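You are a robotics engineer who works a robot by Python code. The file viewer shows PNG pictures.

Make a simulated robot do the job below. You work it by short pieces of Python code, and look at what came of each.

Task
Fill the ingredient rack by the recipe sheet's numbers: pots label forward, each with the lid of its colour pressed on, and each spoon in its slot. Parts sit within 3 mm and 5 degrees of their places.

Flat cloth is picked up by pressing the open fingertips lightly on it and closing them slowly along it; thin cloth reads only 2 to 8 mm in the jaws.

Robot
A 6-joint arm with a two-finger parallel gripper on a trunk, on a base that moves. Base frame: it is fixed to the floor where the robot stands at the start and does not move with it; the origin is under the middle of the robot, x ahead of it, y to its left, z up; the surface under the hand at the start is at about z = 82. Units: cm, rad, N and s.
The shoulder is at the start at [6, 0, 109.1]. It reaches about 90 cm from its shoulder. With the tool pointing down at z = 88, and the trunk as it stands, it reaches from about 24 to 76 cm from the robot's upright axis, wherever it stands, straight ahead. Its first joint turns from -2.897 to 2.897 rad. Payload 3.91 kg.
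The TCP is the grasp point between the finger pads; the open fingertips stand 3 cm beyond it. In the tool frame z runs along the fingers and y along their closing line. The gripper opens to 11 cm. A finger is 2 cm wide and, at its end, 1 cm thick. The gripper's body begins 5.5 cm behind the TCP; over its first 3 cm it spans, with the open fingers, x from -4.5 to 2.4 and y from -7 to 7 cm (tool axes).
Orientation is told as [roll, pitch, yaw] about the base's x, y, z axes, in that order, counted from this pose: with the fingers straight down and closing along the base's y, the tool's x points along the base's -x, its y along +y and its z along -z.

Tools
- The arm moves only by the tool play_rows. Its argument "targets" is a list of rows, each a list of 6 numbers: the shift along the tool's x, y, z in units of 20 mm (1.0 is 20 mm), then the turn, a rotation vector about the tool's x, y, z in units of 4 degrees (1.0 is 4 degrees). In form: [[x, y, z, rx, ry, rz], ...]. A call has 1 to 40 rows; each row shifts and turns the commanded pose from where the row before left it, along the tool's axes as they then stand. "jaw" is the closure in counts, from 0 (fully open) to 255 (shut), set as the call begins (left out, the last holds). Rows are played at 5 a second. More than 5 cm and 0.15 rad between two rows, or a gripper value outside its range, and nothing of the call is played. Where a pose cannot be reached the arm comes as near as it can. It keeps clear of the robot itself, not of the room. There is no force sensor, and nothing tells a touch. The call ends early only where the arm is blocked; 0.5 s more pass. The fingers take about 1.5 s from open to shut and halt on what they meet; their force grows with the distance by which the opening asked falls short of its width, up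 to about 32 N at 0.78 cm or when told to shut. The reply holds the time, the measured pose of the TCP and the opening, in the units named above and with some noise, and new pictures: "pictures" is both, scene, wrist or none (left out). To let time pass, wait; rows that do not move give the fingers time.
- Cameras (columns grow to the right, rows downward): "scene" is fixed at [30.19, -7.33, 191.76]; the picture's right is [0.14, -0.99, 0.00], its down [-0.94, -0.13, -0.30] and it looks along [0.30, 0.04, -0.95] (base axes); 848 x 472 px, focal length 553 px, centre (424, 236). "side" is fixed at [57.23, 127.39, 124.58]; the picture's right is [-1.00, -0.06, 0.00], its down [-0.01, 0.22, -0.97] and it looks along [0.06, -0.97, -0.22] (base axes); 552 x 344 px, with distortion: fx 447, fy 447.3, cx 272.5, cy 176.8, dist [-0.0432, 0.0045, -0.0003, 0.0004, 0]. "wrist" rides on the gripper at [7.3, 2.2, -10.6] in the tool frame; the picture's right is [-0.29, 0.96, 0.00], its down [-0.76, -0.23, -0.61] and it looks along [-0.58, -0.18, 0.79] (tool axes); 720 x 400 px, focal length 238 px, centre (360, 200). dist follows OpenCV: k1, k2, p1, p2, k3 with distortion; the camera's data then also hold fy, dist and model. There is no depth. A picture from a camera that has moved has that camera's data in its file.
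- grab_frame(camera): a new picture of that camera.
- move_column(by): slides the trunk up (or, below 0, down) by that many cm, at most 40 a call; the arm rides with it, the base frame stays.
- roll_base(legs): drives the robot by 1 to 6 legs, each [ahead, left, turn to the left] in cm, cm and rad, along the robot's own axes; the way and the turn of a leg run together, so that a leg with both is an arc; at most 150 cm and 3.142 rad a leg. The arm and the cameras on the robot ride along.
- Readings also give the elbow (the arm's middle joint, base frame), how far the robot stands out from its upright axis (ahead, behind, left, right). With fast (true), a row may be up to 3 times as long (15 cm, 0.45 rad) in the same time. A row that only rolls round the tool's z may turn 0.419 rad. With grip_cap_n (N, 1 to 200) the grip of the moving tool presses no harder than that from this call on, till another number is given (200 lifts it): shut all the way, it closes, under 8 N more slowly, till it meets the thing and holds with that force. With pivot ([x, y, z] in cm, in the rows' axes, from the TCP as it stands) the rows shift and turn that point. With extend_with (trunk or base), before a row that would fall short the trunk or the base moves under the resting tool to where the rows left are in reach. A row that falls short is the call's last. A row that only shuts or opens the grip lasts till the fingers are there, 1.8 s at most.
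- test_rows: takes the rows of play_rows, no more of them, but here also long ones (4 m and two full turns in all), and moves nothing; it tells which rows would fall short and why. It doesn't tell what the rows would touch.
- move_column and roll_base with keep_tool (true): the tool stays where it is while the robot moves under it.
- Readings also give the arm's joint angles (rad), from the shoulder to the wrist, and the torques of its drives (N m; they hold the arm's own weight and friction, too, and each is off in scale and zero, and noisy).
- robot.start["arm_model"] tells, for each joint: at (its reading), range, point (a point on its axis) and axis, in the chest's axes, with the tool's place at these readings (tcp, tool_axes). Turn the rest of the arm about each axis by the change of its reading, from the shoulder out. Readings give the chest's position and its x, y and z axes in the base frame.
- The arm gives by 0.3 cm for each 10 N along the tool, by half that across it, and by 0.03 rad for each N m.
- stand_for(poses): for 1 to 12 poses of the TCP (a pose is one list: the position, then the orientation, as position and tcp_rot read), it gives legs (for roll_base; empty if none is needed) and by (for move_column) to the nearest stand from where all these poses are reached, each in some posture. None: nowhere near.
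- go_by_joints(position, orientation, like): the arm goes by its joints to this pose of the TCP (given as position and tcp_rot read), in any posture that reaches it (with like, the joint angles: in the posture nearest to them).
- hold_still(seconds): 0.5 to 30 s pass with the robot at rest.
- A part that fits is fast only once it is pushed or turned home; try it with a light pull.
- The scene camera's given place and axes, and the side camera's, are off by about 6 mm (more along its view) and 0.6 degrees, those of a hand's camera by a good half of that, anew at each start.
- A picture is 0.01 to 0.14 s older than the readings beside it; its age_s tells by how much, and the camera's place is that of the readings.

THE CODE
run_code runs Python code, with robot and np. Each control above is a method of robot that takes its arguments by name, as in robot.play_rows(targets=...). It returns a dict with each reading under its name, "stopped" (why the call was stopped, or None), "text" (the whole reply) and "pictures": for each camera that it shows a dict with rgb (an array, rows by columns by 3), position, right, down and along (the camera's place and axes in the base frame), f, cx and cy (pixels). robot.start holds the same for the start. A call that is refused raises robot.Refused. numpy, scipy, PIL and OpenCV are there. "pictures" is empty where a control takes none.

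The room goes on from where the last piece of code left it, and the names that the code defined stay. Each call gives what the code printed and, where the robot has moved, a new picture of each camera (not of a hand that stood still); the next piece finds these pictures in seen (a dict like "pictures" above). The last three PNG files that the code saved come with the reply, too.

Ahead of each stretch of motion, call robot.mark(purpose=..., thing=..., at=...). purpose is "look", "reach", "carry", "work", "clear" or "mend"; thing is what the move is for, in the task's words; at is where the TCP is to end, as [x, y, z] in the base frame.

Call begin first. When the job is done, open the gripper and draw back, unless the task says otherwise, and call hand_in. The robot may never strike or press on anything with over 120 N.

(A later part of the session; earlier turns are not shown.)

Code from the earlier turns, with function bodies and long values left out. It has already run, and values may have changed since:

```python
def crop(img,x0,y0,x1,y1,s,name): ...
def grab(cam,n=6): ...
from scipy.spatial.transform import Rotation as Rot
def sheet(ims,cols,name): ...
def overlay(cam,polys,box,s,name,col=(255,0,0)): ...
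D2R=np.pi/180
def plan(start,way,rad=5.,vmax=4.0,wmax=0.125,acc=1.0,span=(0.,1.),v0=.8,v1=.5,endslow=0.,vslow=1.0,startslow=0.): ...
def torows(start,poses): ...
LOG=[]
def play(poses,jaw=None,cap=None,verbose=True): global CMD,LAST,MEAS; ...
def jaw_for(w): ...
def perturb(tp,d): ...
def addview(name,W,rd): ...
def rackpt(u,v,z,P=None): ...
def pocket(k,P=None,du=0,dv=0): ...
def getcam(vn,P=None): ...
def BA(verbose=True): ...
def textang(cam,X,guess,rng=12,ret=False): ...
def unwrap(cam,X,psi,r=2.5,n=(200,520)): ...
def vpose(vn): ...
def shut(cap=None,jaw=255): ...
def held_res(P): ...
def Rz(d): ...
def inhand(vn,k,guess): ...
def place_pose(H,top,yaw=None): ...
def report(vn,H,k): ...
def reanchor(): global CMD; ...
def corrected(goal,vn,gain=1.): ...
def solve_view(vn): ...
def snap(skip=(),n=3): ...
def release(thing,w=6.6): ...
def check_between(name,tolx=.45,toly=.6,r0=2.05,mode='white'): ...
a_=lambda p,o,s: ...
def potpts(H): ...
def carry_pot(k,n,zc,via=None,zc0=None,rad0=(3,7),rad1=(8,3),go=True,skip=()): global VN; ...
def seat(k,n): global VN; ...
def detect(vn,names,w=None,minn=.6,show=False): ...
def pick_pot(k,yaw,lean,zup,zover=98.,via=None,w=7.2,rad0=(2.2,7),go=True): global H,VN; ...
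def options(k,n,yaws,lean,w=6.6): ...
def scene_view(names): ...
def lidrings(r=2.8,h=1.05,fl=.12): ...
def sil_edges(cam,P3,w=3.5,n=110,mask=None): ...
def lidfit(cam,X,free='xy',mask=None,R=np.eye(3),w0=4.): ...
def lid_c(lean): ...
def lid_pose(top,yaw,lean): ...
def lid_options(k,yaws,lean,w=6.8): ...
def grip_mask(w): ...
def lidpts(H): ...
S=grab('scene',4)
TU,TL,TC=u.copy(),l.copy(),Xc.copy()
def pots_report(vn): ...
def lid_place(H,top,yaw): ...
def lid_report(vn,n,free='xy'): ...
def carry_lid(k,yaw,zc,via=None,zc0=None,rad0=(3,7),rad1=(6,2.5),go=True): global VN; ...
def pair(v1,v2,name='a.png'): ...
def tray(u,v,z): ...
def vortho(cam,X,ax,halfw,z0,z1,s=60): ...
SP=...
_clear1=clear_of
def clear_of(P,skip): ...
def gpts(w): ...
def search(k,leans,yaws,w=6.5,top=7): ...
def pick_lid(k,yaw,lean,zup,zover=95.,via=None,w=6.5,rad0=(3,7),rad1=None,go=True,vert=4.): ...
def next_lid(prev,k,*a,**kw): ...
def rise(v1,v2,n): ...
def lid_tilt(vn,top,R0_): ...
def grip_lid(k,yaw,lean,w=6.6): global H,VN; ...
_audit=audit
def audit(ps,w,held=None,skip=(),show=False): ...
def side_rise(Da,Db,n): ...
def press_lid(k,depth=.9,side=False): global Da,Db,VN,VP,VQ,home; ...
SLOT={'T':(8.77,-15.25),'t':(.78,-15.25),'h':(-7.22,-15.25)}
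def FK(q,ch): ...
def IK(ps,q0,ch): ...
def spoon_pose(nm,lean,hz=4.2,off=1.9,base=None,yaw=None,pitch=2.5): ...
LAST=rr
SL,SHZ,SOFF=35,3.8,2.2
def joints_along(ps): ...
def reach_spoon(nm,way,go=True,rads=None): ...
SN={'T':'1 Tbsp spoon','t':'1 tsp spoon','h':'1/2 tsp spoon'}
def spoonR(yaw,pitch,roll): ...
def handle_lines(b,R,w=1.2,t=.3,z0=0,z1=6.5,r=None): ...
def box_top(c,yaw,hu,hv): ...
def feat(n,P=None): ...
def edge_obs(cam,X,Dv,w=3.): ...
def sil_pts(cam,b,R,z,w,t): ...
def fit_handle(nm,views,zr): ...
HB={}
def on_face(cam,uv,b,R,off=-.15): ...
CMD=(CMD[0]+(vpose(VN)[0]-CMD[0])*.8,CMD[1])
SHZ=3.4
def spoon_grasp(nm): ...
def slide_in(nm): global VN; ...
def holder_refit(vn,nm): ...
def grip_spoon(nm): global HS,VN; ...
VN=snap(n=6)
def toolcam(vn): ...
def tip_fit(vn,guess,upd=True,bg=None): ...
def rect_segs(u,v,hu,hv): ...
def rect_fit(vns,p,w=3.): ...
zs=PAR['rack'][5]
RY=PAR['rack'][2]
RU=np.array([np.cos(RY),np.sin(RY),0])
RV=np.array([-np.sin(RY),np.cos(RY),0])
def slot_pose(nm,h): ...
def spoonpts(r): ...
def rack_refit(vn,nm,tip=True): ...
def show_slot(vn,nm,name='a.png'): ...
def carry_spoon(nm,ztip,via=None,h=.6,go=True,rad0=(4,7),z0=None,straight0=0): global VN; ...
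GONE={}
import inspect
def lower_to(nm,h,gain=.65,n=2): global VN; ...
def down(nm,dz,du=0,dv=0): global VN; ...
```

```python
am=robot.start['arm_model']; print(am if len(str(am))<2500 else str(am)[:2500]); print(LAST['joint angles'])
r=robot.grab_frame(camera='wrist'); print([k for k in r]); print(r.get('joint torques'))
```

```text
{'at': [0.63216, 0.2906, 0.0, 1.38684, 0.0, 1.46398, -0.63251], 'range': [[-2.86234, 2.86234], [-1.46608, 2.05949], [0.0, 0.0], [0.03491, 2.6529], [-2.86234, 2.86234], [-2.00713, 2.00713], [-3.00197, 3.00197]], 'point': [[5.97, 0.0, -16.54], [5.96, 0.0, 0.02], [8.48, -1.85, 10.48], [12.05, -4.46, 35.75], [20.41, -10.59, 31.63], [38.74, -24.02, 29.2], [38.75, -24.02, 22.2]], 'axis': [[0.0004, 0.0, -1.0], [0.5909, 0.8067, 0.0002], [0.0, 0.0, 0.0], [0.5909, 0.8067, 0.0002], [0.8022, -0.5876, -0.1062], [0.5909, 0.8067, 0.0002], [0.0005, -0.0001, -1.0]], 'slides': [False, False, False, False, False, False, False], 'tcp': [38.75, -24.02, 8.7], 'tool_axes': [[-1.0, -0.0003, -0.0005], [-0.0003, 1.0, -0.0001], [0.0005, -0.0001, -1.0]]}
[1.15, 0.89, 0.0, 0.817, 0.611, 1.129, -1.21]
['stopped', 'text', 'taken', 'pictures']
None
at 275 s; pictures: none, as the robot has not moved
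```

```python
def chain(q7,rd=None):
    rd=rd or LAST
    P=np.array(am['point'],float); A=np.array(am['axis'],float); tcp=np.array(am['tcp'],float); T=np.array(am['tool_axes']).T
    for j in range(7):
        if j==2: continue
        Rj=Rot.from_rotvec(A[j]/np.linalg.norm(A[j])*(q7[j]-am['at'][j])).as_matrix(); o=P[j].copy()
        P[j+1:]=(P[j+1:]-o)@Rj.T+o; A[j+1:]=A[j+1:]@Rj.T; tcp=Rj@(tcp-o)+o; T=Rj@T
    return P,A,tcp,T
print([k for k in LAST if 'chest' in k],[LAST[k] for k in LAST if 'chest' in k])
P_,A_,tcp_,T_=chain(LAST['joint angles'])
Rc=CMD[1]@T_.T   # chest -> base
base_t=np.mean([l['joint torques'] for l in LOG[-5:-1]],0); dt=np.array(LAST['joint torques'])-base_t
print('measured change',dt.round(2),'scatter',np.std([l['joint torques'] for l in LOG[-5:-1]],0).round(2))
for nm_,pt in (('tip',HS['tip']),('body corner',[2.4,6,-5.5]),('camera',[10.5,4.2,-10.6])):
    X=tcp_+T_@np.array(pt); F=Rc.T@np.array([0,0,6.])
    print(nm_,np.array([-A_[j]@np.cross((X-P_[j])/100,F) for j in range(7)]).round(2))
```

```text
['chest position', 'chest axes'] [[12.79, 27.4, 89.14], [[1.0, 0.003, -0.0001], [-0.003, 1.0, 0.0006], [0.0001, -0.0006, 1.0]]]
measured change [ 0.64  3.44  0.05  1.93 -0.44  0.15 -0.06] scatter [0.27 0.27 0.05 0.27 0.05 0.07 0.03]
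tip [-0.    4.    0.    2.4  -0.69  0.3   0.  ]
body corner [-0.    3.48  0.    1.89 -0.55 -0.11 -0.22]
camera [-0.01  3.28  0.    1.69 -0.01 -0.23 -0.15]
at 275 s; pictures: none, as the robot has not moved
```

```python
robot.mark(purpose="work",thing=SN['T'],at=(CMD[0]-[0,0,.25]).round(1).tolist())
e=down('T',.25)
```

```text
t 275.4 rows 1 stop None cmd [ 55.613 -28.411  90.112] meas-cmd [0.02  0.03  0.419] rot(deg) [-0.3  -0.53  0.03] read-meas [0.068 0.061 0.038] w 1.1 chest [12.78, 27.42, 89.14]
W92 features [] rms None d [0. 0. 0.]
edges 41 med 0.13 d [-0.049  0.014 -0.02 ] TIP-SLOT (u,v,z) [ 0.009  0.011 -2.941] tilt [-0.54 -0.42 -0.11] true-cmd [0.   0.07 0.42] torq [-0.94, -16.92, 0.83, -4.59, -0.23, 0.09, -0.2]
at 275 s; pictures: scene, wrist, side
```

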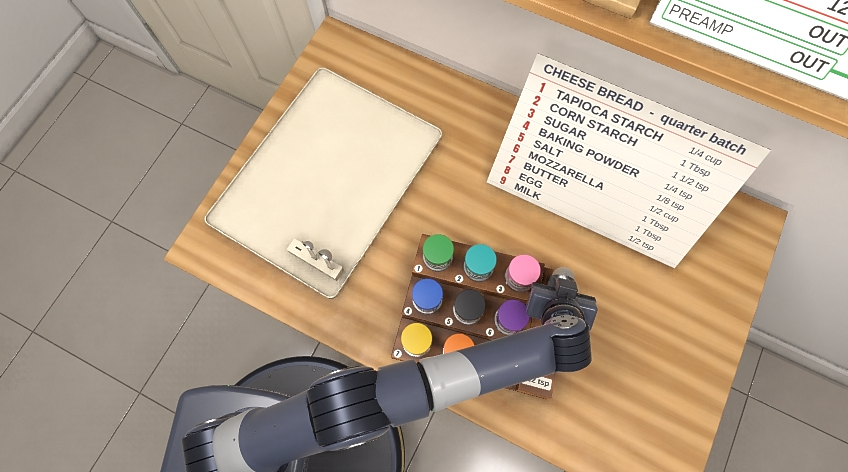

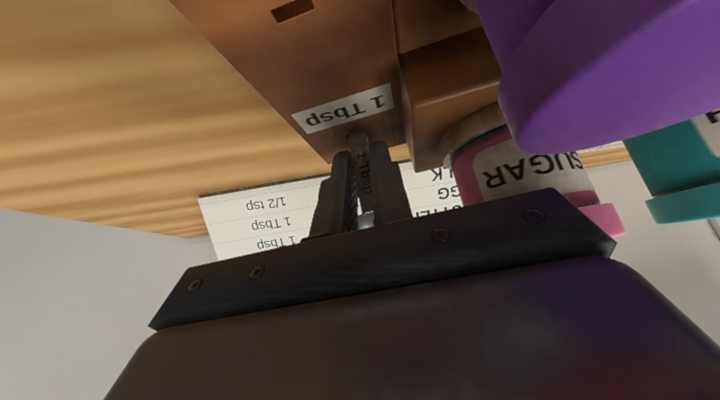

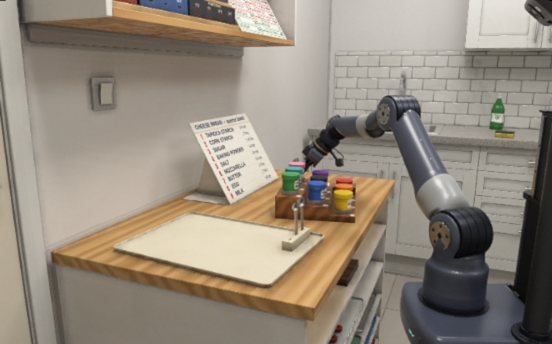

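```python
PLACED={}
def clear_of(P,skip):
    out=[_clear1(P,skip)]
    for nm,s in list(SP.items())+list(PLACED.items()):
        if 'sp'+nm in skip: continue
        Q=(P-s['p'])@Rz(s['yaw']); Q[:,0]-=s.get('k',.04)*Q[:,2]; B=Q-[-.15,0,6.3+s['r']]; rad=np.hypot(B[:,1],B[:,2])
        d1=np.where(B[:,0]>0,np.linalg.norm(B,axis=1)-s['r'],np.hypot(B[:,0],np.clip(rad-s['r'],0,None)))
        d=np.stack([np.abs(Q[:,0])-.15,np.abs(Q[:,1])-.6,Q[:,2]-6.6],1); d2=np.linalg.norm(np.clip(d,0,None),axis=1)+np.minimum(d.max(1),0)
        out.append((min(d1.min(),d2.min()),'sp'+nm))
    return min(out)
def set_placed(nm): PLACED[nm]=dict(p=rackpt(*SLOT[nm],zs-2.95+1.85),r=GONE[nm]['r'],yaw=RY/D2R,k=0.)
set_placed('T')
keep=CMD; CMD=(CMD[0]+[0,0,.48],CMD[1]); p0=CMD[0]
def path_to_spoon(nm,way,rads):
    g=spoon_pose(nm,SL,SHZ,SOFF); pre=(g[0]-TU*2.8+[0,0,.9],g[1])
    return plan(CMD,way+[pre[0]-TU*3+[0,0,3.2],pre],rad=rads,span=('cm',6,5),endslow=1.5,vslow=1.1,startslow=1.5),g
wayT=[p0-RU*2.4+[0,0,2.0],p0-RU*4.5+[0,0,9.],np.array([49.5,3,99.3])]
ps,g=path_to_spoon('t',wayT,[(1.5,3),(3.5,6),7,(8,3)])
VERB=True; audit(ps,2.3,show=True); VERB=False; joints_along(ps)
CMD=keep
```

```text
0 [ 54.9 -28.3  91.2] 0.54 spT need 0.43
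1 [ 54.  -28.2  92. ] 0.54 spT need 0.53
2 [ 53.  -28.1  93.7] 0.78 spT need 0.62
3 [ 52.1 -28.   96.5] 1.57 spT need 0.57
4 [ 51.2 -25.6  99.1] 2.16 rp3 need 1.52
5 [ 50.8 -21.7  99.5] 2.46 rp3 need 2.33
6 [ 50.6 -17.8  99.5] 2.86 rp3 need 2.35
7 [ 50.4 -13.9  99.5] 3.44 rp2 need 2.35
8 [ 50.2 -10.   99.4] 3.57 rp2 need 2.35
9 [50.  -6.1 99.4] 3.96 rp4 need 2.35
10 [49.8 -2.2 99.3] 3.89 rp4 need 2.35
11 [49.6  1.7 98.9] 3.7 rp4 need 2.34
12 [49.4  5.6 98.2] 4.07 rp4 need 2.31
13 [49.3  9.4 97.1] 5.35 spt need 2.26
14 [49.2 12.7 95.9] 3.06 spt need 2.03
15 [49.3 15.4 94.7] 2.79 spt need 1.59
16 [49.8 17.1 93.4] 3.12 spt need 1.09
17 [50.6 17.6 92.2] 2.75 spt need 0.65
18 [51.3 17.4 91.4] 2.01 spt need 0.44
19 [51.7 17.2 90.9] 1.55 spt need 0.28
audit 20 rows, worst margin (np.float64(0.009127396211345395), 'spT', 1, np.float64(0.54))
joint min [ 0.24 -0.2   0.79 -0.19  0.52 -1.21] max [1.2  0.88 2.11 0.61 1.26 0.3 ] max step [0.13 0.12 0.17 0.12 0.07 0.22]
at 275 s; pictures: none, as the robot has not moved
```

```python
def let_go(nm,up):
    global VN
    robot.mark(purpose="clear",thing=SN[nm],at=(CMD[0]+[0,0,up]).round(1).tolist())
    play([(CMD[0]+[0,0,up],CMD[1])]); LOG[-1]['free']=False
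    print('torq',LAST['joint torques'])
    play([CMD],jaw=jaw_for(2.3)); LOG[-1]['free']=False
    VN=snap(n=5); return rack_refit(VN,nm)
e=let_go('T',.46)
sheet([overlay(getcam(VN),[],(300,90,420,230),6,None)],1,'a.png')
```

```text
t 275.8 rows 1 stop None cmd [ 55.613 -28.411  90.572] meas-cmd [ 0.06   0.001 -0.012] rot(deg) [-0.16 -0.14 -0.  ] read-meas [0.067 0.08  0.029] w 1.1 chest [12.8, 27.38, 89.12]
torq [-2.01, -21.03, 0.75, -7.51, 0.65, 0.06, -0.12]
t 276.5 rows 1 stop None cmd [ 55.613 -28.411  90.572] meas-cmd [ 0.205  0.084 -0.218] rot(deg) [-0.08 -0.03  0.03] read-meas [-0.168 -0.053  0.096] w 2.31 chest [12.82, 27.37, 89.12]
W93 features [] rms None d [0. 0. 0.]
edges 41 med 0.14 d [-0.031  0.025 -0.019] TIP-SLOT (u,v,z) [ 0.032  0.048 -3.102] tilt [-0.39  0.09 -0.1 ] true-cmd [ 0.09  0.08 -0.19] torq [-1.65, -23.16, 0.76, -8.53, 0.73, -0.06, -0.09]
at 277 s; pictures: scene, wrist, side, a.png
```

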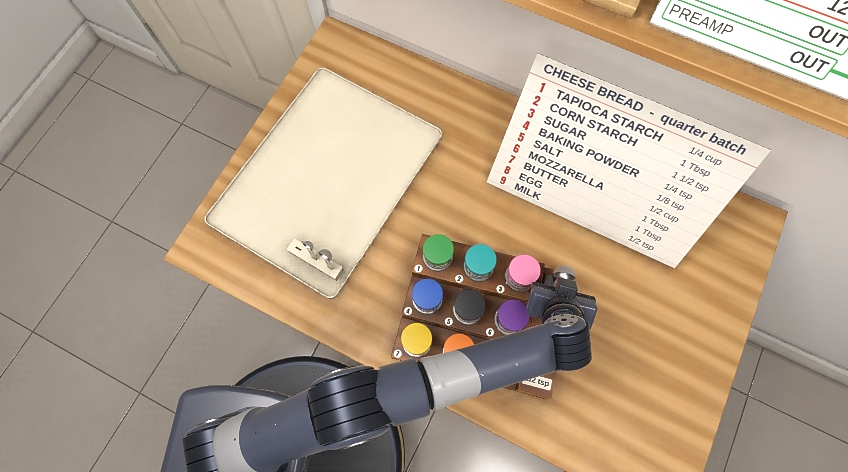

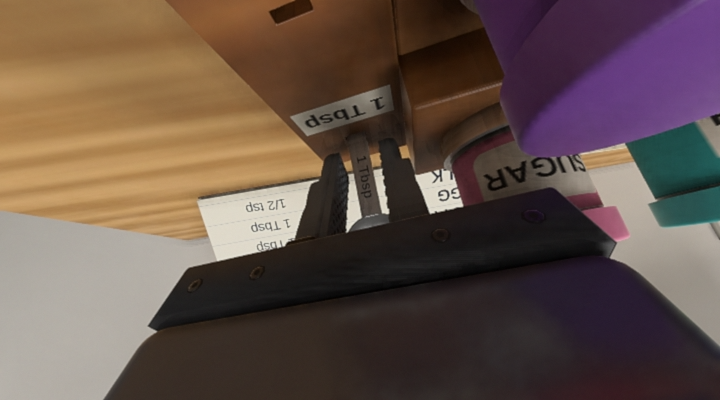

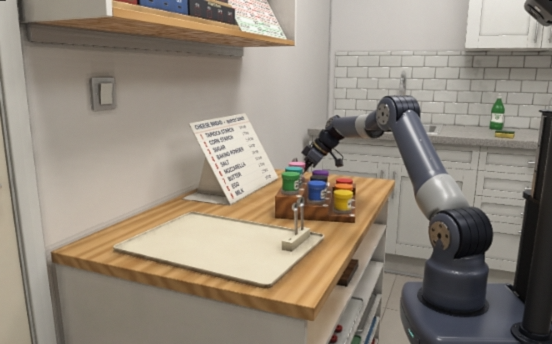

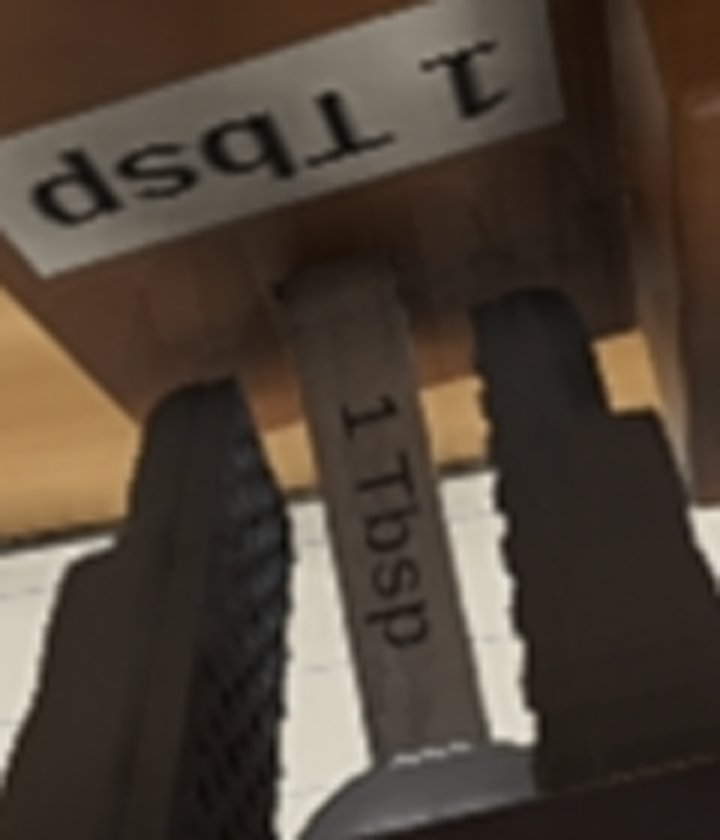

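```python
p0=CMD[0]
wayT=[p0-RU*2.4+[0,0,2.0],p0-RU*5.0+[0,0,9.],np.array([49.5,3,99.3])]
ps,g=path_to_spoon('t',wayT,[(1.5,3),(3.5,6),7,(8,3)])
m=audit(ps,2.3); t=robot.test_rows(targets=torows(CMD,ps))['text']; print(t)
assert m>-.05 and t.startswith('every')
robot.mark(purpose="reach",thing=SN['t'],at=g[0].round(1).tolist())
play(ps); VN=snap(n=6); e=holder_refit(VN,'t')
pl=[l for q in SP for l in handle_lines(HB[q][0],HB[q][1],z1=6)]
sheet([overlay(getcam(VN),[],(280,60,480,220),4,None),overlay(getcam(VN),pl,(280,60,480,220),4,None)],2,'a.png')
```

```text
audit 20 rows, worst margin (np.float64(0.0061798540401125646), 'spT', 1, np.float64(0.54))
every row is in reach
t 281.7 rows 20 stop None cmd [51.701 17.17  90.867] meas-cmd [0.107 0.009 0.12 ] rot(deg) [-0.05 -0.03 -0.16] read-meas [-0.108  0.031 -0.018] w 2.31 chest [13.01, 27.44, 89.05]
W94 features ['sm4', 'sm7'] rms 0.14 d [-0.052  0.012 -0.134]
edges 99 med 0.16 d [-0.051  0.01  -0.167] hand - grasp (u,v,z) [-2.793  0.018  0.847] rot [-0.04 -0.03 -0.1 ]
at 282 s; pictures: scene, wrist, side, a.png
```

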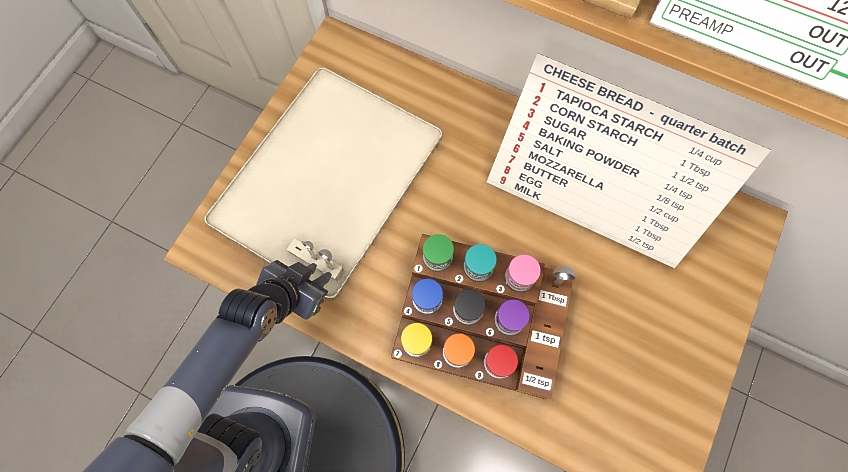

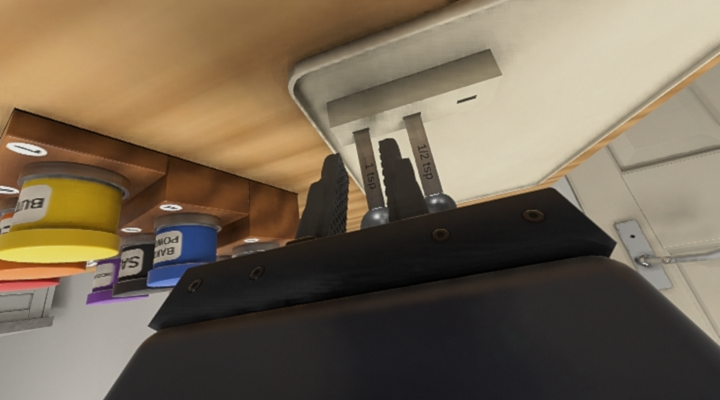

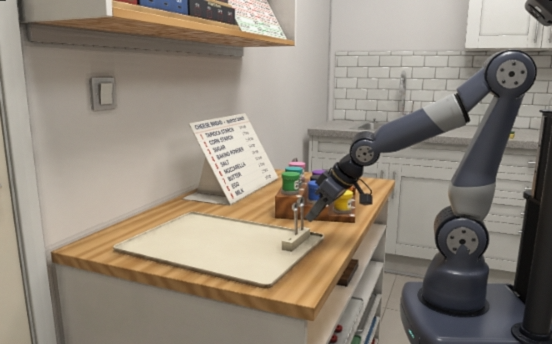

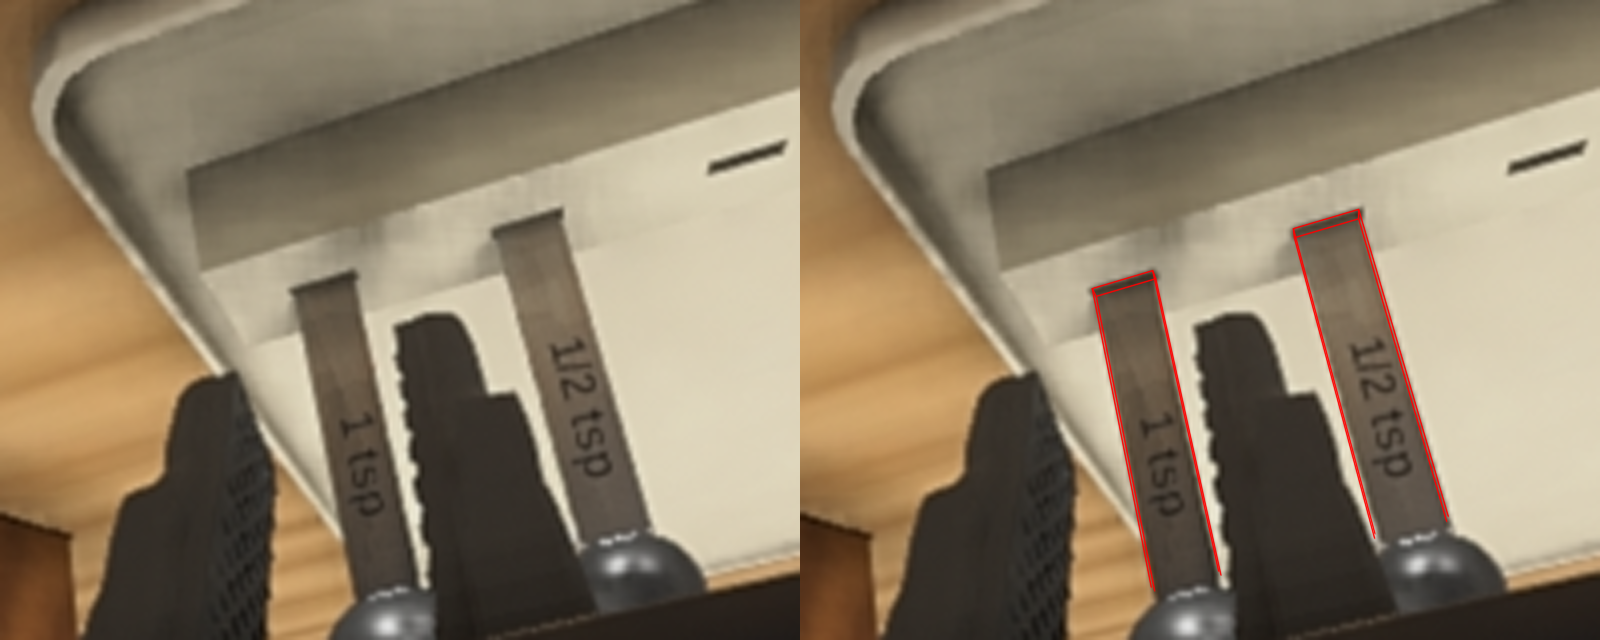

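```python
slide_in('t'); e=holder_refit(VN,'t')
pl=[l for q in SP for l in handle_lines(HB[q][0],HB[q][1],z1=6)]
sheet([overlay(getcam(VN),[],(280,60,480,220),4,None),overlay(getcam(VN),pl,(280,60,480,220),4,None)],2,'a.png')
```

```text
t 282.9 rows 5 stop None cmd [54.255 16.052 90.   ] meas-cmd [-0.007 -0.11  -0.013] rot(deg) [-0.04 -0.01 -0.11] read-meas [-0.008  0.049  0.113] w 2.31 chest [13.03, 27.44, 89.05]
W95 features ['sm4', 'sm5'] rms 0.04 d [-0.009  0.005 -0.022]
edges 103 med 0.17 d [ 0.005  0.03  -0.023] hand - grasp (u,v,z) [ 0.025 -0.075  0.056] rot [-0.01 -0.02 -0.05]
at 283 s; pictures: scene, wrist, side, a.png
```

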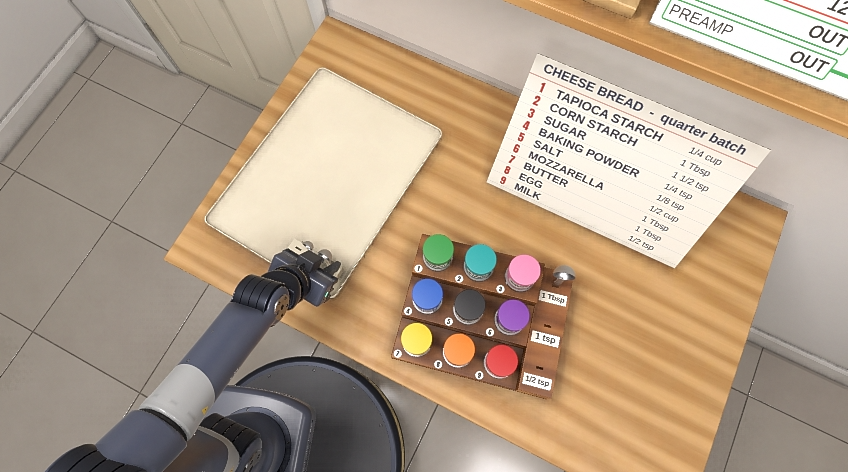

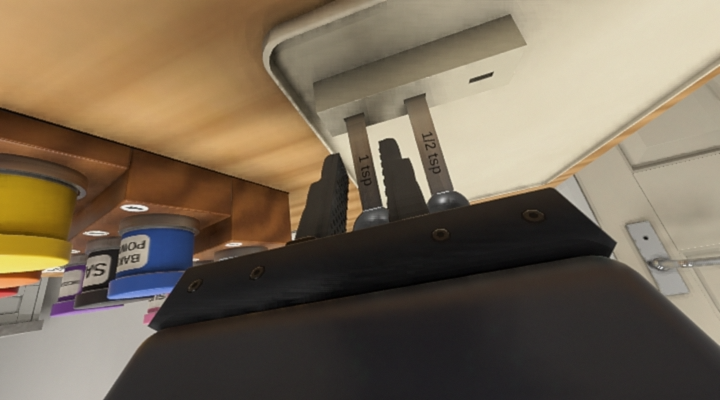

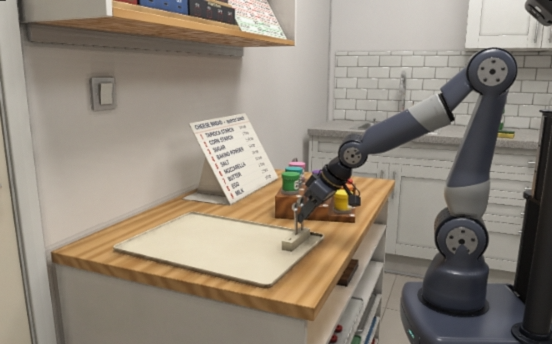

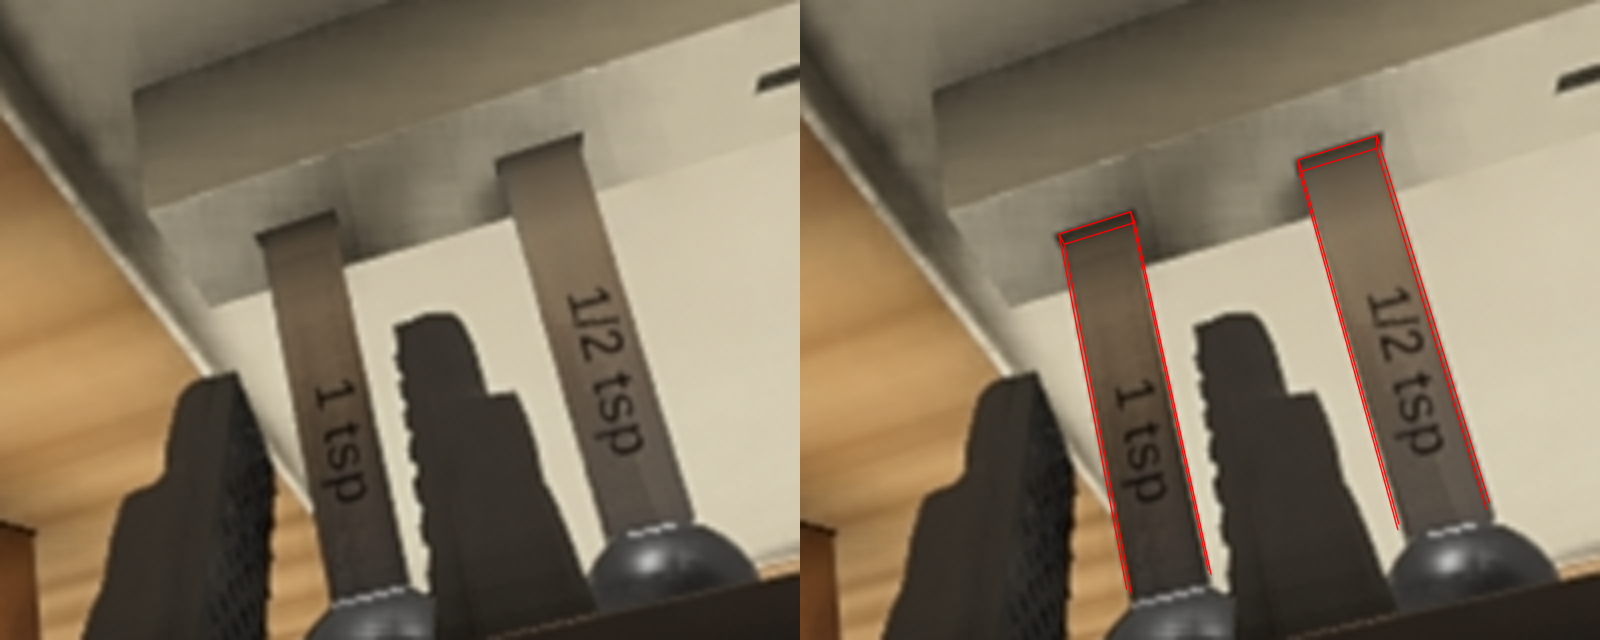

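```python
HS_T=dict(HS)
grip_spoon('t'); HS['tip']=HS['base']-HS['R'][:,2]*1.85; print(HS['tip'],HS_T['tip'],LAST['joint torques'])
VERB=True; carry_spoon('t',96.2,go=False,straight0=2.2,rad0=(6,7)); VERB=False
```

```text
t 283.9 rows 1 stop None cmd [54.255 16.052 90.   ] meas-cmd [-0.152 -0.117  0.103] rot(deg) [0.03 0.08 0.33] read-meas [ 0.136  0.075 -0.023] w 1.11 chest [13.02, 27.45, 89.05]
W96 features ['sm4', 'sm5'] rms 0.15 d [ 0.072  0.028 -0.05 ]
edges 87 med 0.17 d [ 0.105  0.033 -0.068] hand - grasp (u,v,z) [ 0.046 -0.055  0.059] rot [0.1  0.07 0.35]
handle base in tool [2.133 0.047 4.923] axis [-0.607 -0.    -0.794]
[3.256 0.    6.393] [3.176 0.001 6.301] [-0.43, -6.66, 0.79, -7.85, -0.12, -0.61, -0.17]
0 [54.3 16.  90.8] 0.62 sph need 0.02
1 [54.3 16.  91.7] 0.34 sph need 0.02
2 [54.4 16.  92.7] 0.33 sph need 0.03
3 [54.4 16.  94.6] 0.82 sph need 0.05
4 [54.5 15.9 97.4] 1.27 sph need 0.08
5 [ 54.5  14.8 101. ] 2.6 sph need 0.65
6 [ 54.1  11.5 103. ] 4.5 sph need 2.0
7 [ 53.4   7.6 103.2] 8.28 sph need 2.37
8 [ 52.8   3.7 103.2] 6.09 rp4 need 2.38
9 [ 52.2  -0.2 103.2] 3.77 rp4 need 2.38
10 [ 51.5  -4.1 103.2] 3.54 rp1 need 2.38
11 [ 50.9  -8.1 103.3] 3.53 rp1 need 2.38
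12 [ 50.3 -12.  103.3] 3.62 rp5 need 2.38
13 [ 49.6 -15.9 103.3] 3.63 rp5 need 2.38
14 [ 49.  -19.8 103.3] 3.64 rp6 need 2.38
15 [ 48.3 -23.7 103.1] 3.46 rp6 need 2.35
16 [ 47.9 -26.6 101.5] 3.13 rp6 need 1.76
17 [ 47.7 -27.4  99.1] 3.49 rp6 need 1.05
18 [ 47.7 -27.5  97.1] 3.36 rp6 need 0.63
19 [ 47.7 -27.5  95.8] 2.18 rack need 0.38
20 [ 47.7 -27.5  94.9] 1.28 rack need 0.23
21 [ 47.7 -27.5  94.2] 0.6 rack need 0.14
audit 22 rows, worst margin (np.float64(0.30608068082239753), 'sph', 2, np.float64(0.33))
joint min [ 0.27 -0.11  0.81 -0.17  0.5  -1.3 ] max [1.27 0.76 2.04 0.63 1.36 0.26] max step [0.14 0.11 0.15 0.12 0.11 0.21]
every row is in reach
at 284 s; pictures: scene, wrist, side
```

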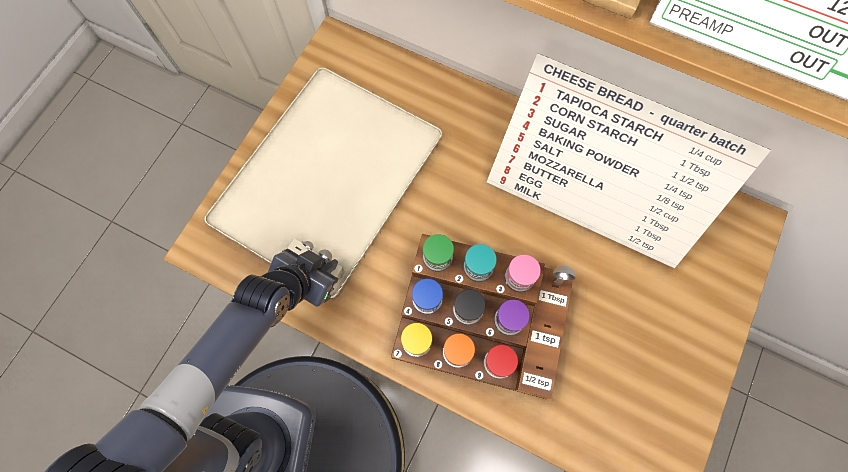

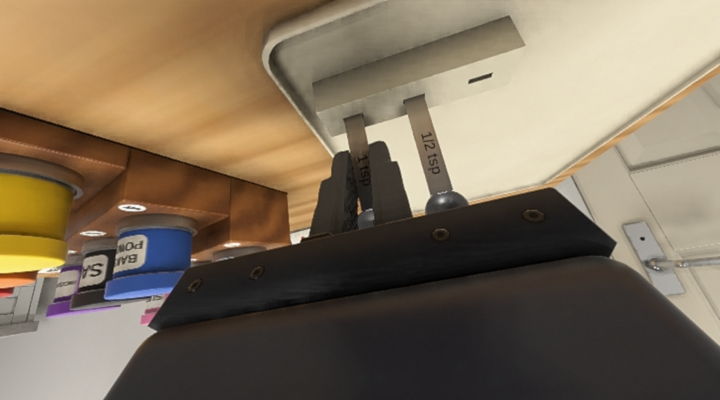

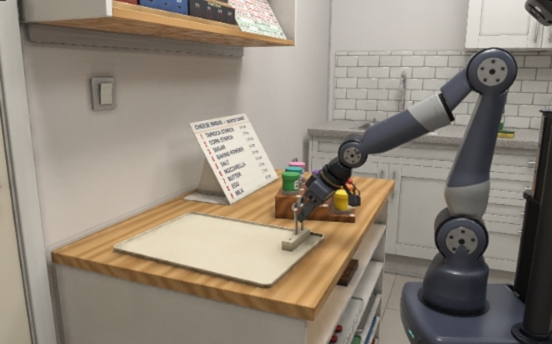

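```python
e=carry_spoon('t',96.2,straight0=2.2,rad0=(6,7)); p=tip_fit(VN,1.85,upd=False); show_slot(VN,'t')
```

```text
audit 22 rows, worst margin (np.float64(0.30608068082239753), 'sph', 2, np.float64(0.33))
joint min [ 0.27 -0.11  0.81 -0.17  0.5  -1.3 ] max [1.27 0.76 2.04 0.63 1.36 0.26] max step [0.14 0.11 0.15 0.12 0.11 0.21]
t 289.3 rows 22 stop None cmd [ 47.73  -27.458  94.206] meas-cmd [ 0.162 -0.069 -0.014] rot(deg) [0.03 0.   0.13] read-meas [-0.213 -0.093 -0.032] w 1.1 chest [12.78, 27.36, 89.09]
W97 features [] rms None d [0. 0. 0.]
edges 78 med 0.12 d [-0.021  0.055 -0.061] TIP-SLOT (u,v,z) [ 0.039 -0.04   0.508] tilt [0.12 0.02 0.05] true-cmd [ 0.04 -0.06 -0.09] torq [-1.4, -21.27, 0.74, -8.15, 0.76, -0.11, -0.1]
tip length below base, sideways, roll [ 1.841 -0.008  0.003] n [12, 16, 16] med 0.19
at 289 s; pictures: scene, wrist, side, a.png
```

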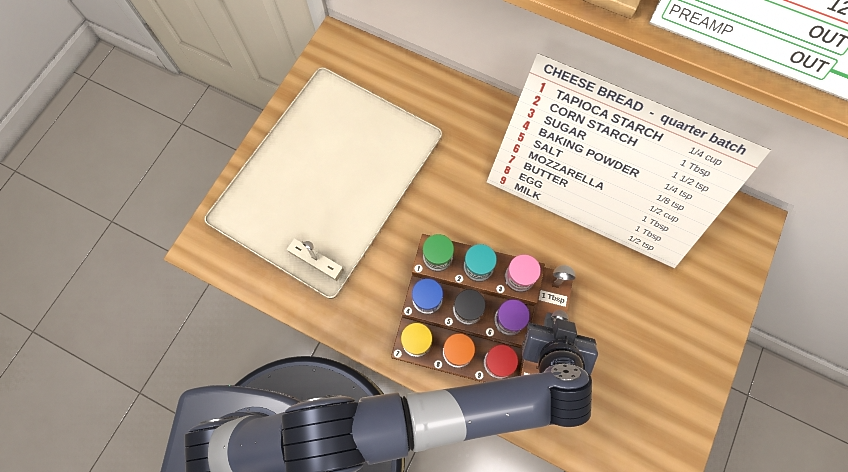

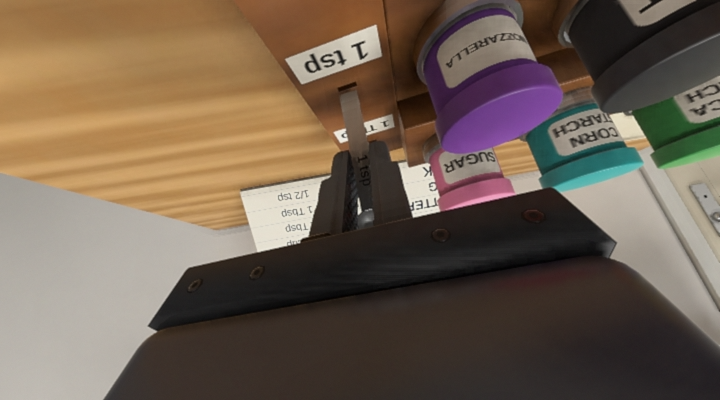

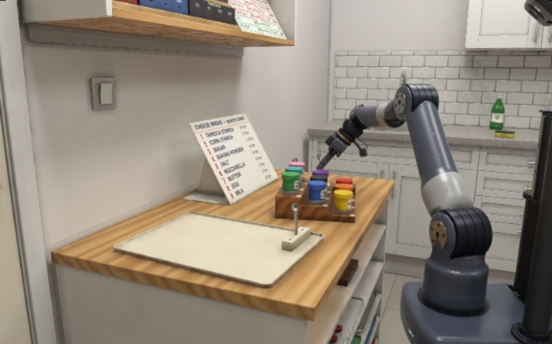

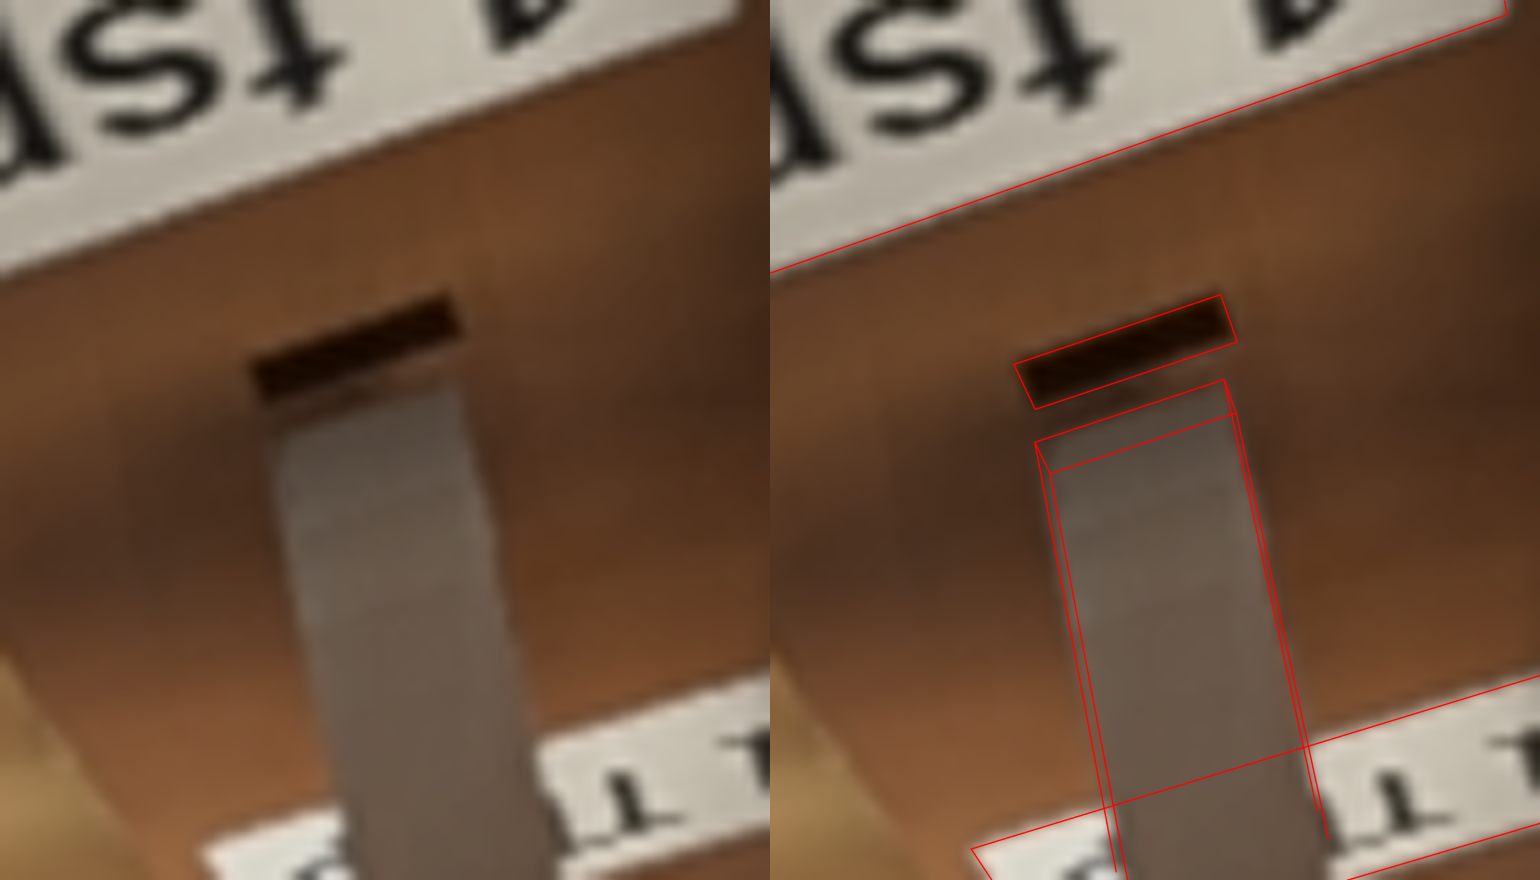

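```python
e=lower_to('t',-.35,.75,n=3); show_slot(VN,'t')
```

```text
t 290.3 rows 3 stop None cmd [ 47.704 -27.413  93.325] meas-cmd [ 0.104 -0.071 -0.11 ] rot(deg) [0.28 0.14 0.08] read-meas [-0.088 -0.006 -0.015] w 1.1 chest [12.78, 27.35, 89.09]
W98 features [] rms None d [0. 0. 0.]
edges 59 med 0.13 d [0.02  0.045 0.01 ] TIP-SLOT (u,v,z) [ 0.041  0.047 -0.39 ] tilt [0.19 0.08 0.03] true-cmd [ 0.08 -0.03 -0.11] torq [-1.32, -21.53, 0.79, -8.01, 0.88, -0.08, -0.15]
at 290 s; pictures: scene, wrist, side, a.png
```

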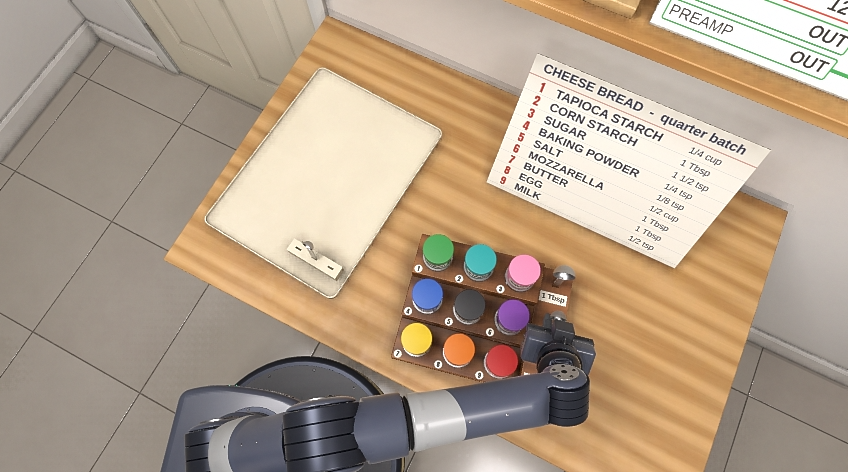

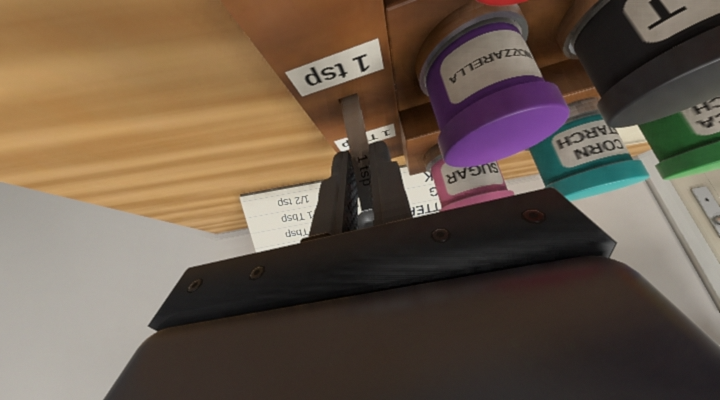

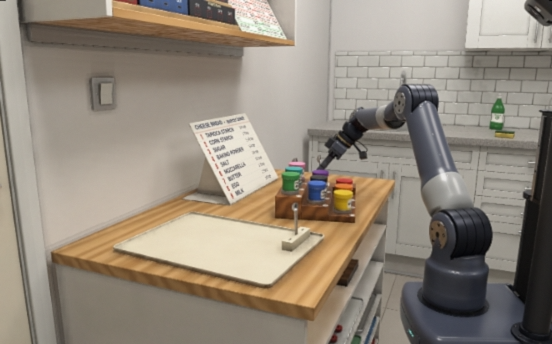

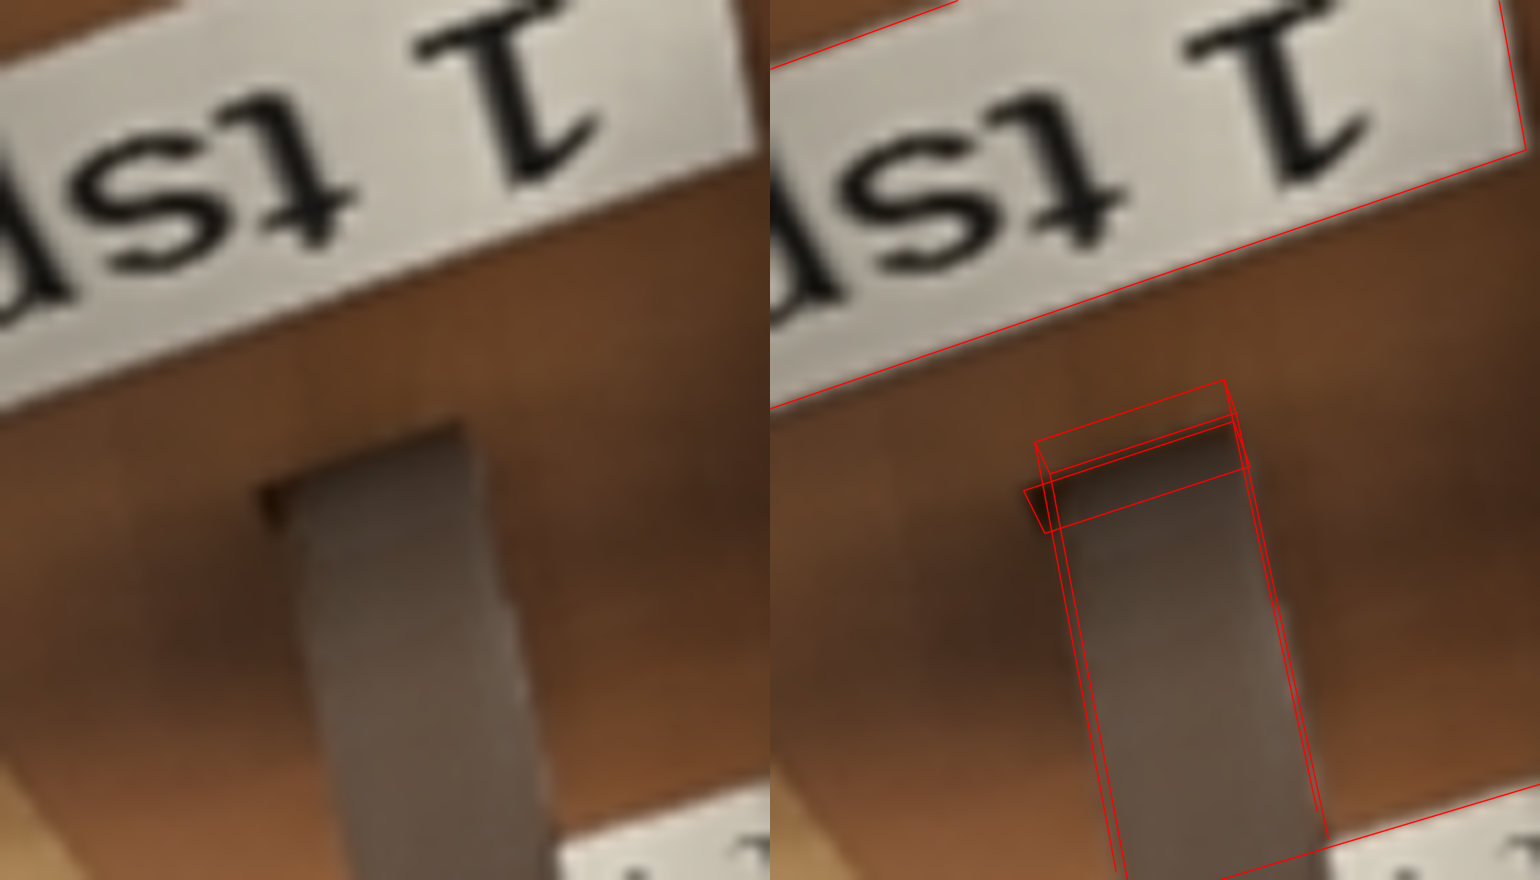

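```python
def seat(nm,h=-3.4):
    global VN
    g=corrected(slot_pose(nm,h),VN,.8); p0=CMD[0]; d=g[0]-p0
    audit([g],1.2)
    robot.mark(purpose="carry",thing=SN[nm],at=g[0].round(1).tolist())
    play([(p0+np.r_[d[:2]*min(1,2*a),d[2]*a],g[1]) for a in (.25,.55,.78,.92,1)]); LOG[-1]['free']=False
    VN=snap(n=5); return rack_refit(VN,nm)
e=seat('t')
```

```text
audit 1 rows, worst margin (np.float64(0.8615436683885166), 'rack', 0, np.float64(0.89))
t 291.5 rows 5 stop None cmd [ 47.667 -27.436  90.292] meas-cmd [-0.018 -0.022  0.375] rot(deg) [-0.2  -0.3   0.04] read-meas [-0.058 -0.002  0.003] w 1.1 chest [12.75, 27.4, 89.11]
W99 features [] rms None d [0. 0. 0.]
edges 42 med 0.14 d [ 0.084 -0.007  0.003] TIP-SLOT (u,v,z) [ 0.019 -0.05  -2.926] tilt [-0.33 -0.37  0.04] true-cmd [ 0.04 -0.03  0.38] torq [-0.77, -15.56, 0.79, -4.77, -0.36, 0.29, -0.14]
at 292 s; pictures: scene, wrist, side
```

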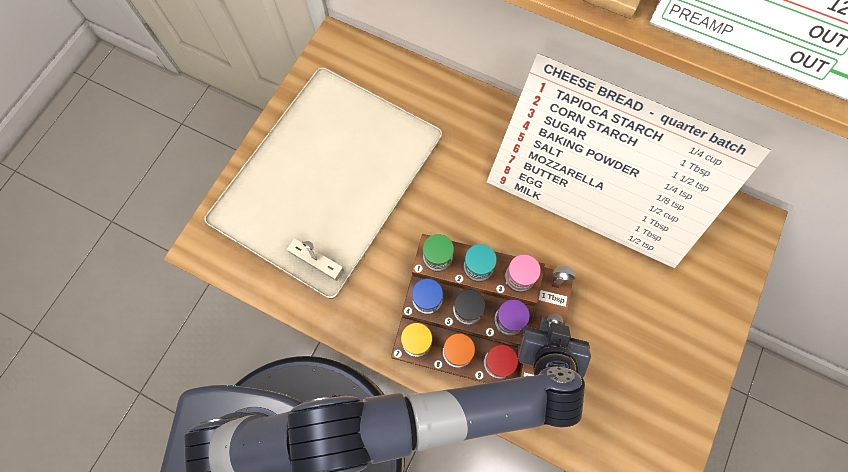

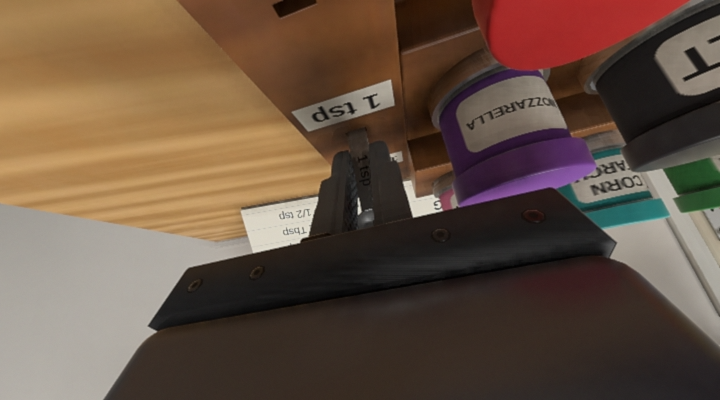

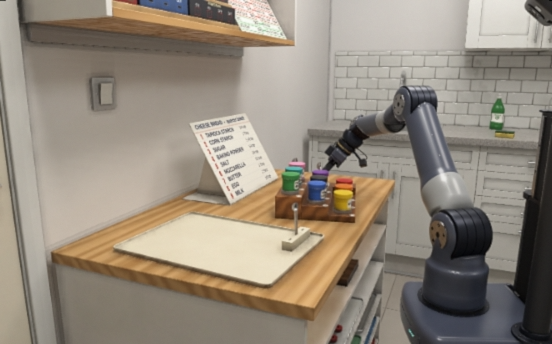

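```python
def let_go2(nm,up=.45):
    global VN
    robot.mark(purpose="clear",thing=SN[nm],at=(CMD[0]+[0,0,up]).round(1).tolist())
    play([(CMD[0]+[0,0,up],CMD[1])],jaw=jaw_for(2.3)); LOG[-1]['free']=False
    set_placed(nm); VN=snap(n=5); return rack_refit(VN,nm)
e=let_go2('t')
sheet([overlay(getcam(VN),[],(300,90,420,230),6,None)],1,'a.png')
p0=CMD[0]
wayt=[p0-RU*2.4+[0,0,2.0],p0-RU*4.0+[0,0,8.],np.array([47.,3,98.3])]
ps,g=path_to_spoon('h',wayt,[(1.5,3),(3.5,6),7,(8,3)])
VERB=True; audit(ps,2.3,show=True); VERB=False; joints_along(ps); print(robot.test_rows(targets=torows(CMD,ps))['text'])
```

```text
t 292.3 rows 1 stop None cmd [ 47.667 -27.436  90.742] meas-cmd [-0.062 -0.037 -0.088] rot(deg) [ 0.37 -0.23  0.07] read-meas [-0.025  0.022  0.026] w 2.32 chest [12.78, 27.35, 89.08]
W100 features [] rms None d [0. 0. 0.]
edges 59 med 0.14 d [0.078 0.02  0.01 ] TIP-SLOT (u,v,z) [ 0.     0.036 -2.917] tilt [ 0.2  -0.5   0.08] true-cmd [ 0.   -0.01 -0.06] torq [-1.2, -21.61, 0.75, -8.26, 0.75, 0.04, -0.1]
0 [ 47.  -27.4  91.3] 0.54 spt need 0.42
1 [ 46.1 -27.2  92.1] 0.54 spt need 0.51
2 [ 45.2 -27.1  93.7] 0.74 spt need 0.58
3 [ 44.3 -27.   96.4] 1.44 spt need 0.51
4 [ 44.1 -24.2  98.4] 2.37 spt need 1.68
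5 [ 44.4 -20.4  98.6] 3.27 rp6 need 2.28
6 [ 44.8 -16.6  98.6] 3.34 rp6 need 2.29
7 [ 45.3 -12.8  98.5] 3.25 rp5 need 2.29
8 [45.7 -9.  98.5] 3.27 rp5 need 2.29
9 [46.1 -5.2 98.4] 3.14 rp4 need 2.29
10 [46.5 -1.4 98.3] 3.13 rp4 need 2.29
11 [47.   2.4 98. ] 3.35 rp4 need 2.28
12 [47.6  6.1 97.5] 4.46 rp4 need 2.27
13 [48.3  9.8 96.8] 6.77 rp4 need 2.25
14 [48.9 13.5 96. ] 6.12 sph need 2.24
15 [49.6 16.7 95.2] 4.06 sph need 1.99
16 [50.4 19.2 94.3] 3.63 sph need 1.57
17 [51.3 20.8 93.2] 3.4 sph need 1.1
18 [52.2 21.2 92.1] 2.72 sph need 0.66
19 [52.8 20.9 91.3] 1.99 sph need 0.43
20 [53.3 20.8 90.9] 1.55 sph need 0.27
audit 21 rows, worst margin (np.float64(0.03240754149588798), 'spt', 1, np.float64(0.54))
joint min [ 0.07 -0.22  0.96 -0.36  0.55 -1.37] max [1.33 0.77 2.09 0.65 1.27 0.58] max step [0.17 0.11 0.15 0.16 0.07 0.27]
every row is in reach
at 292 s; pictures: scene, wrist, side, a.png
```

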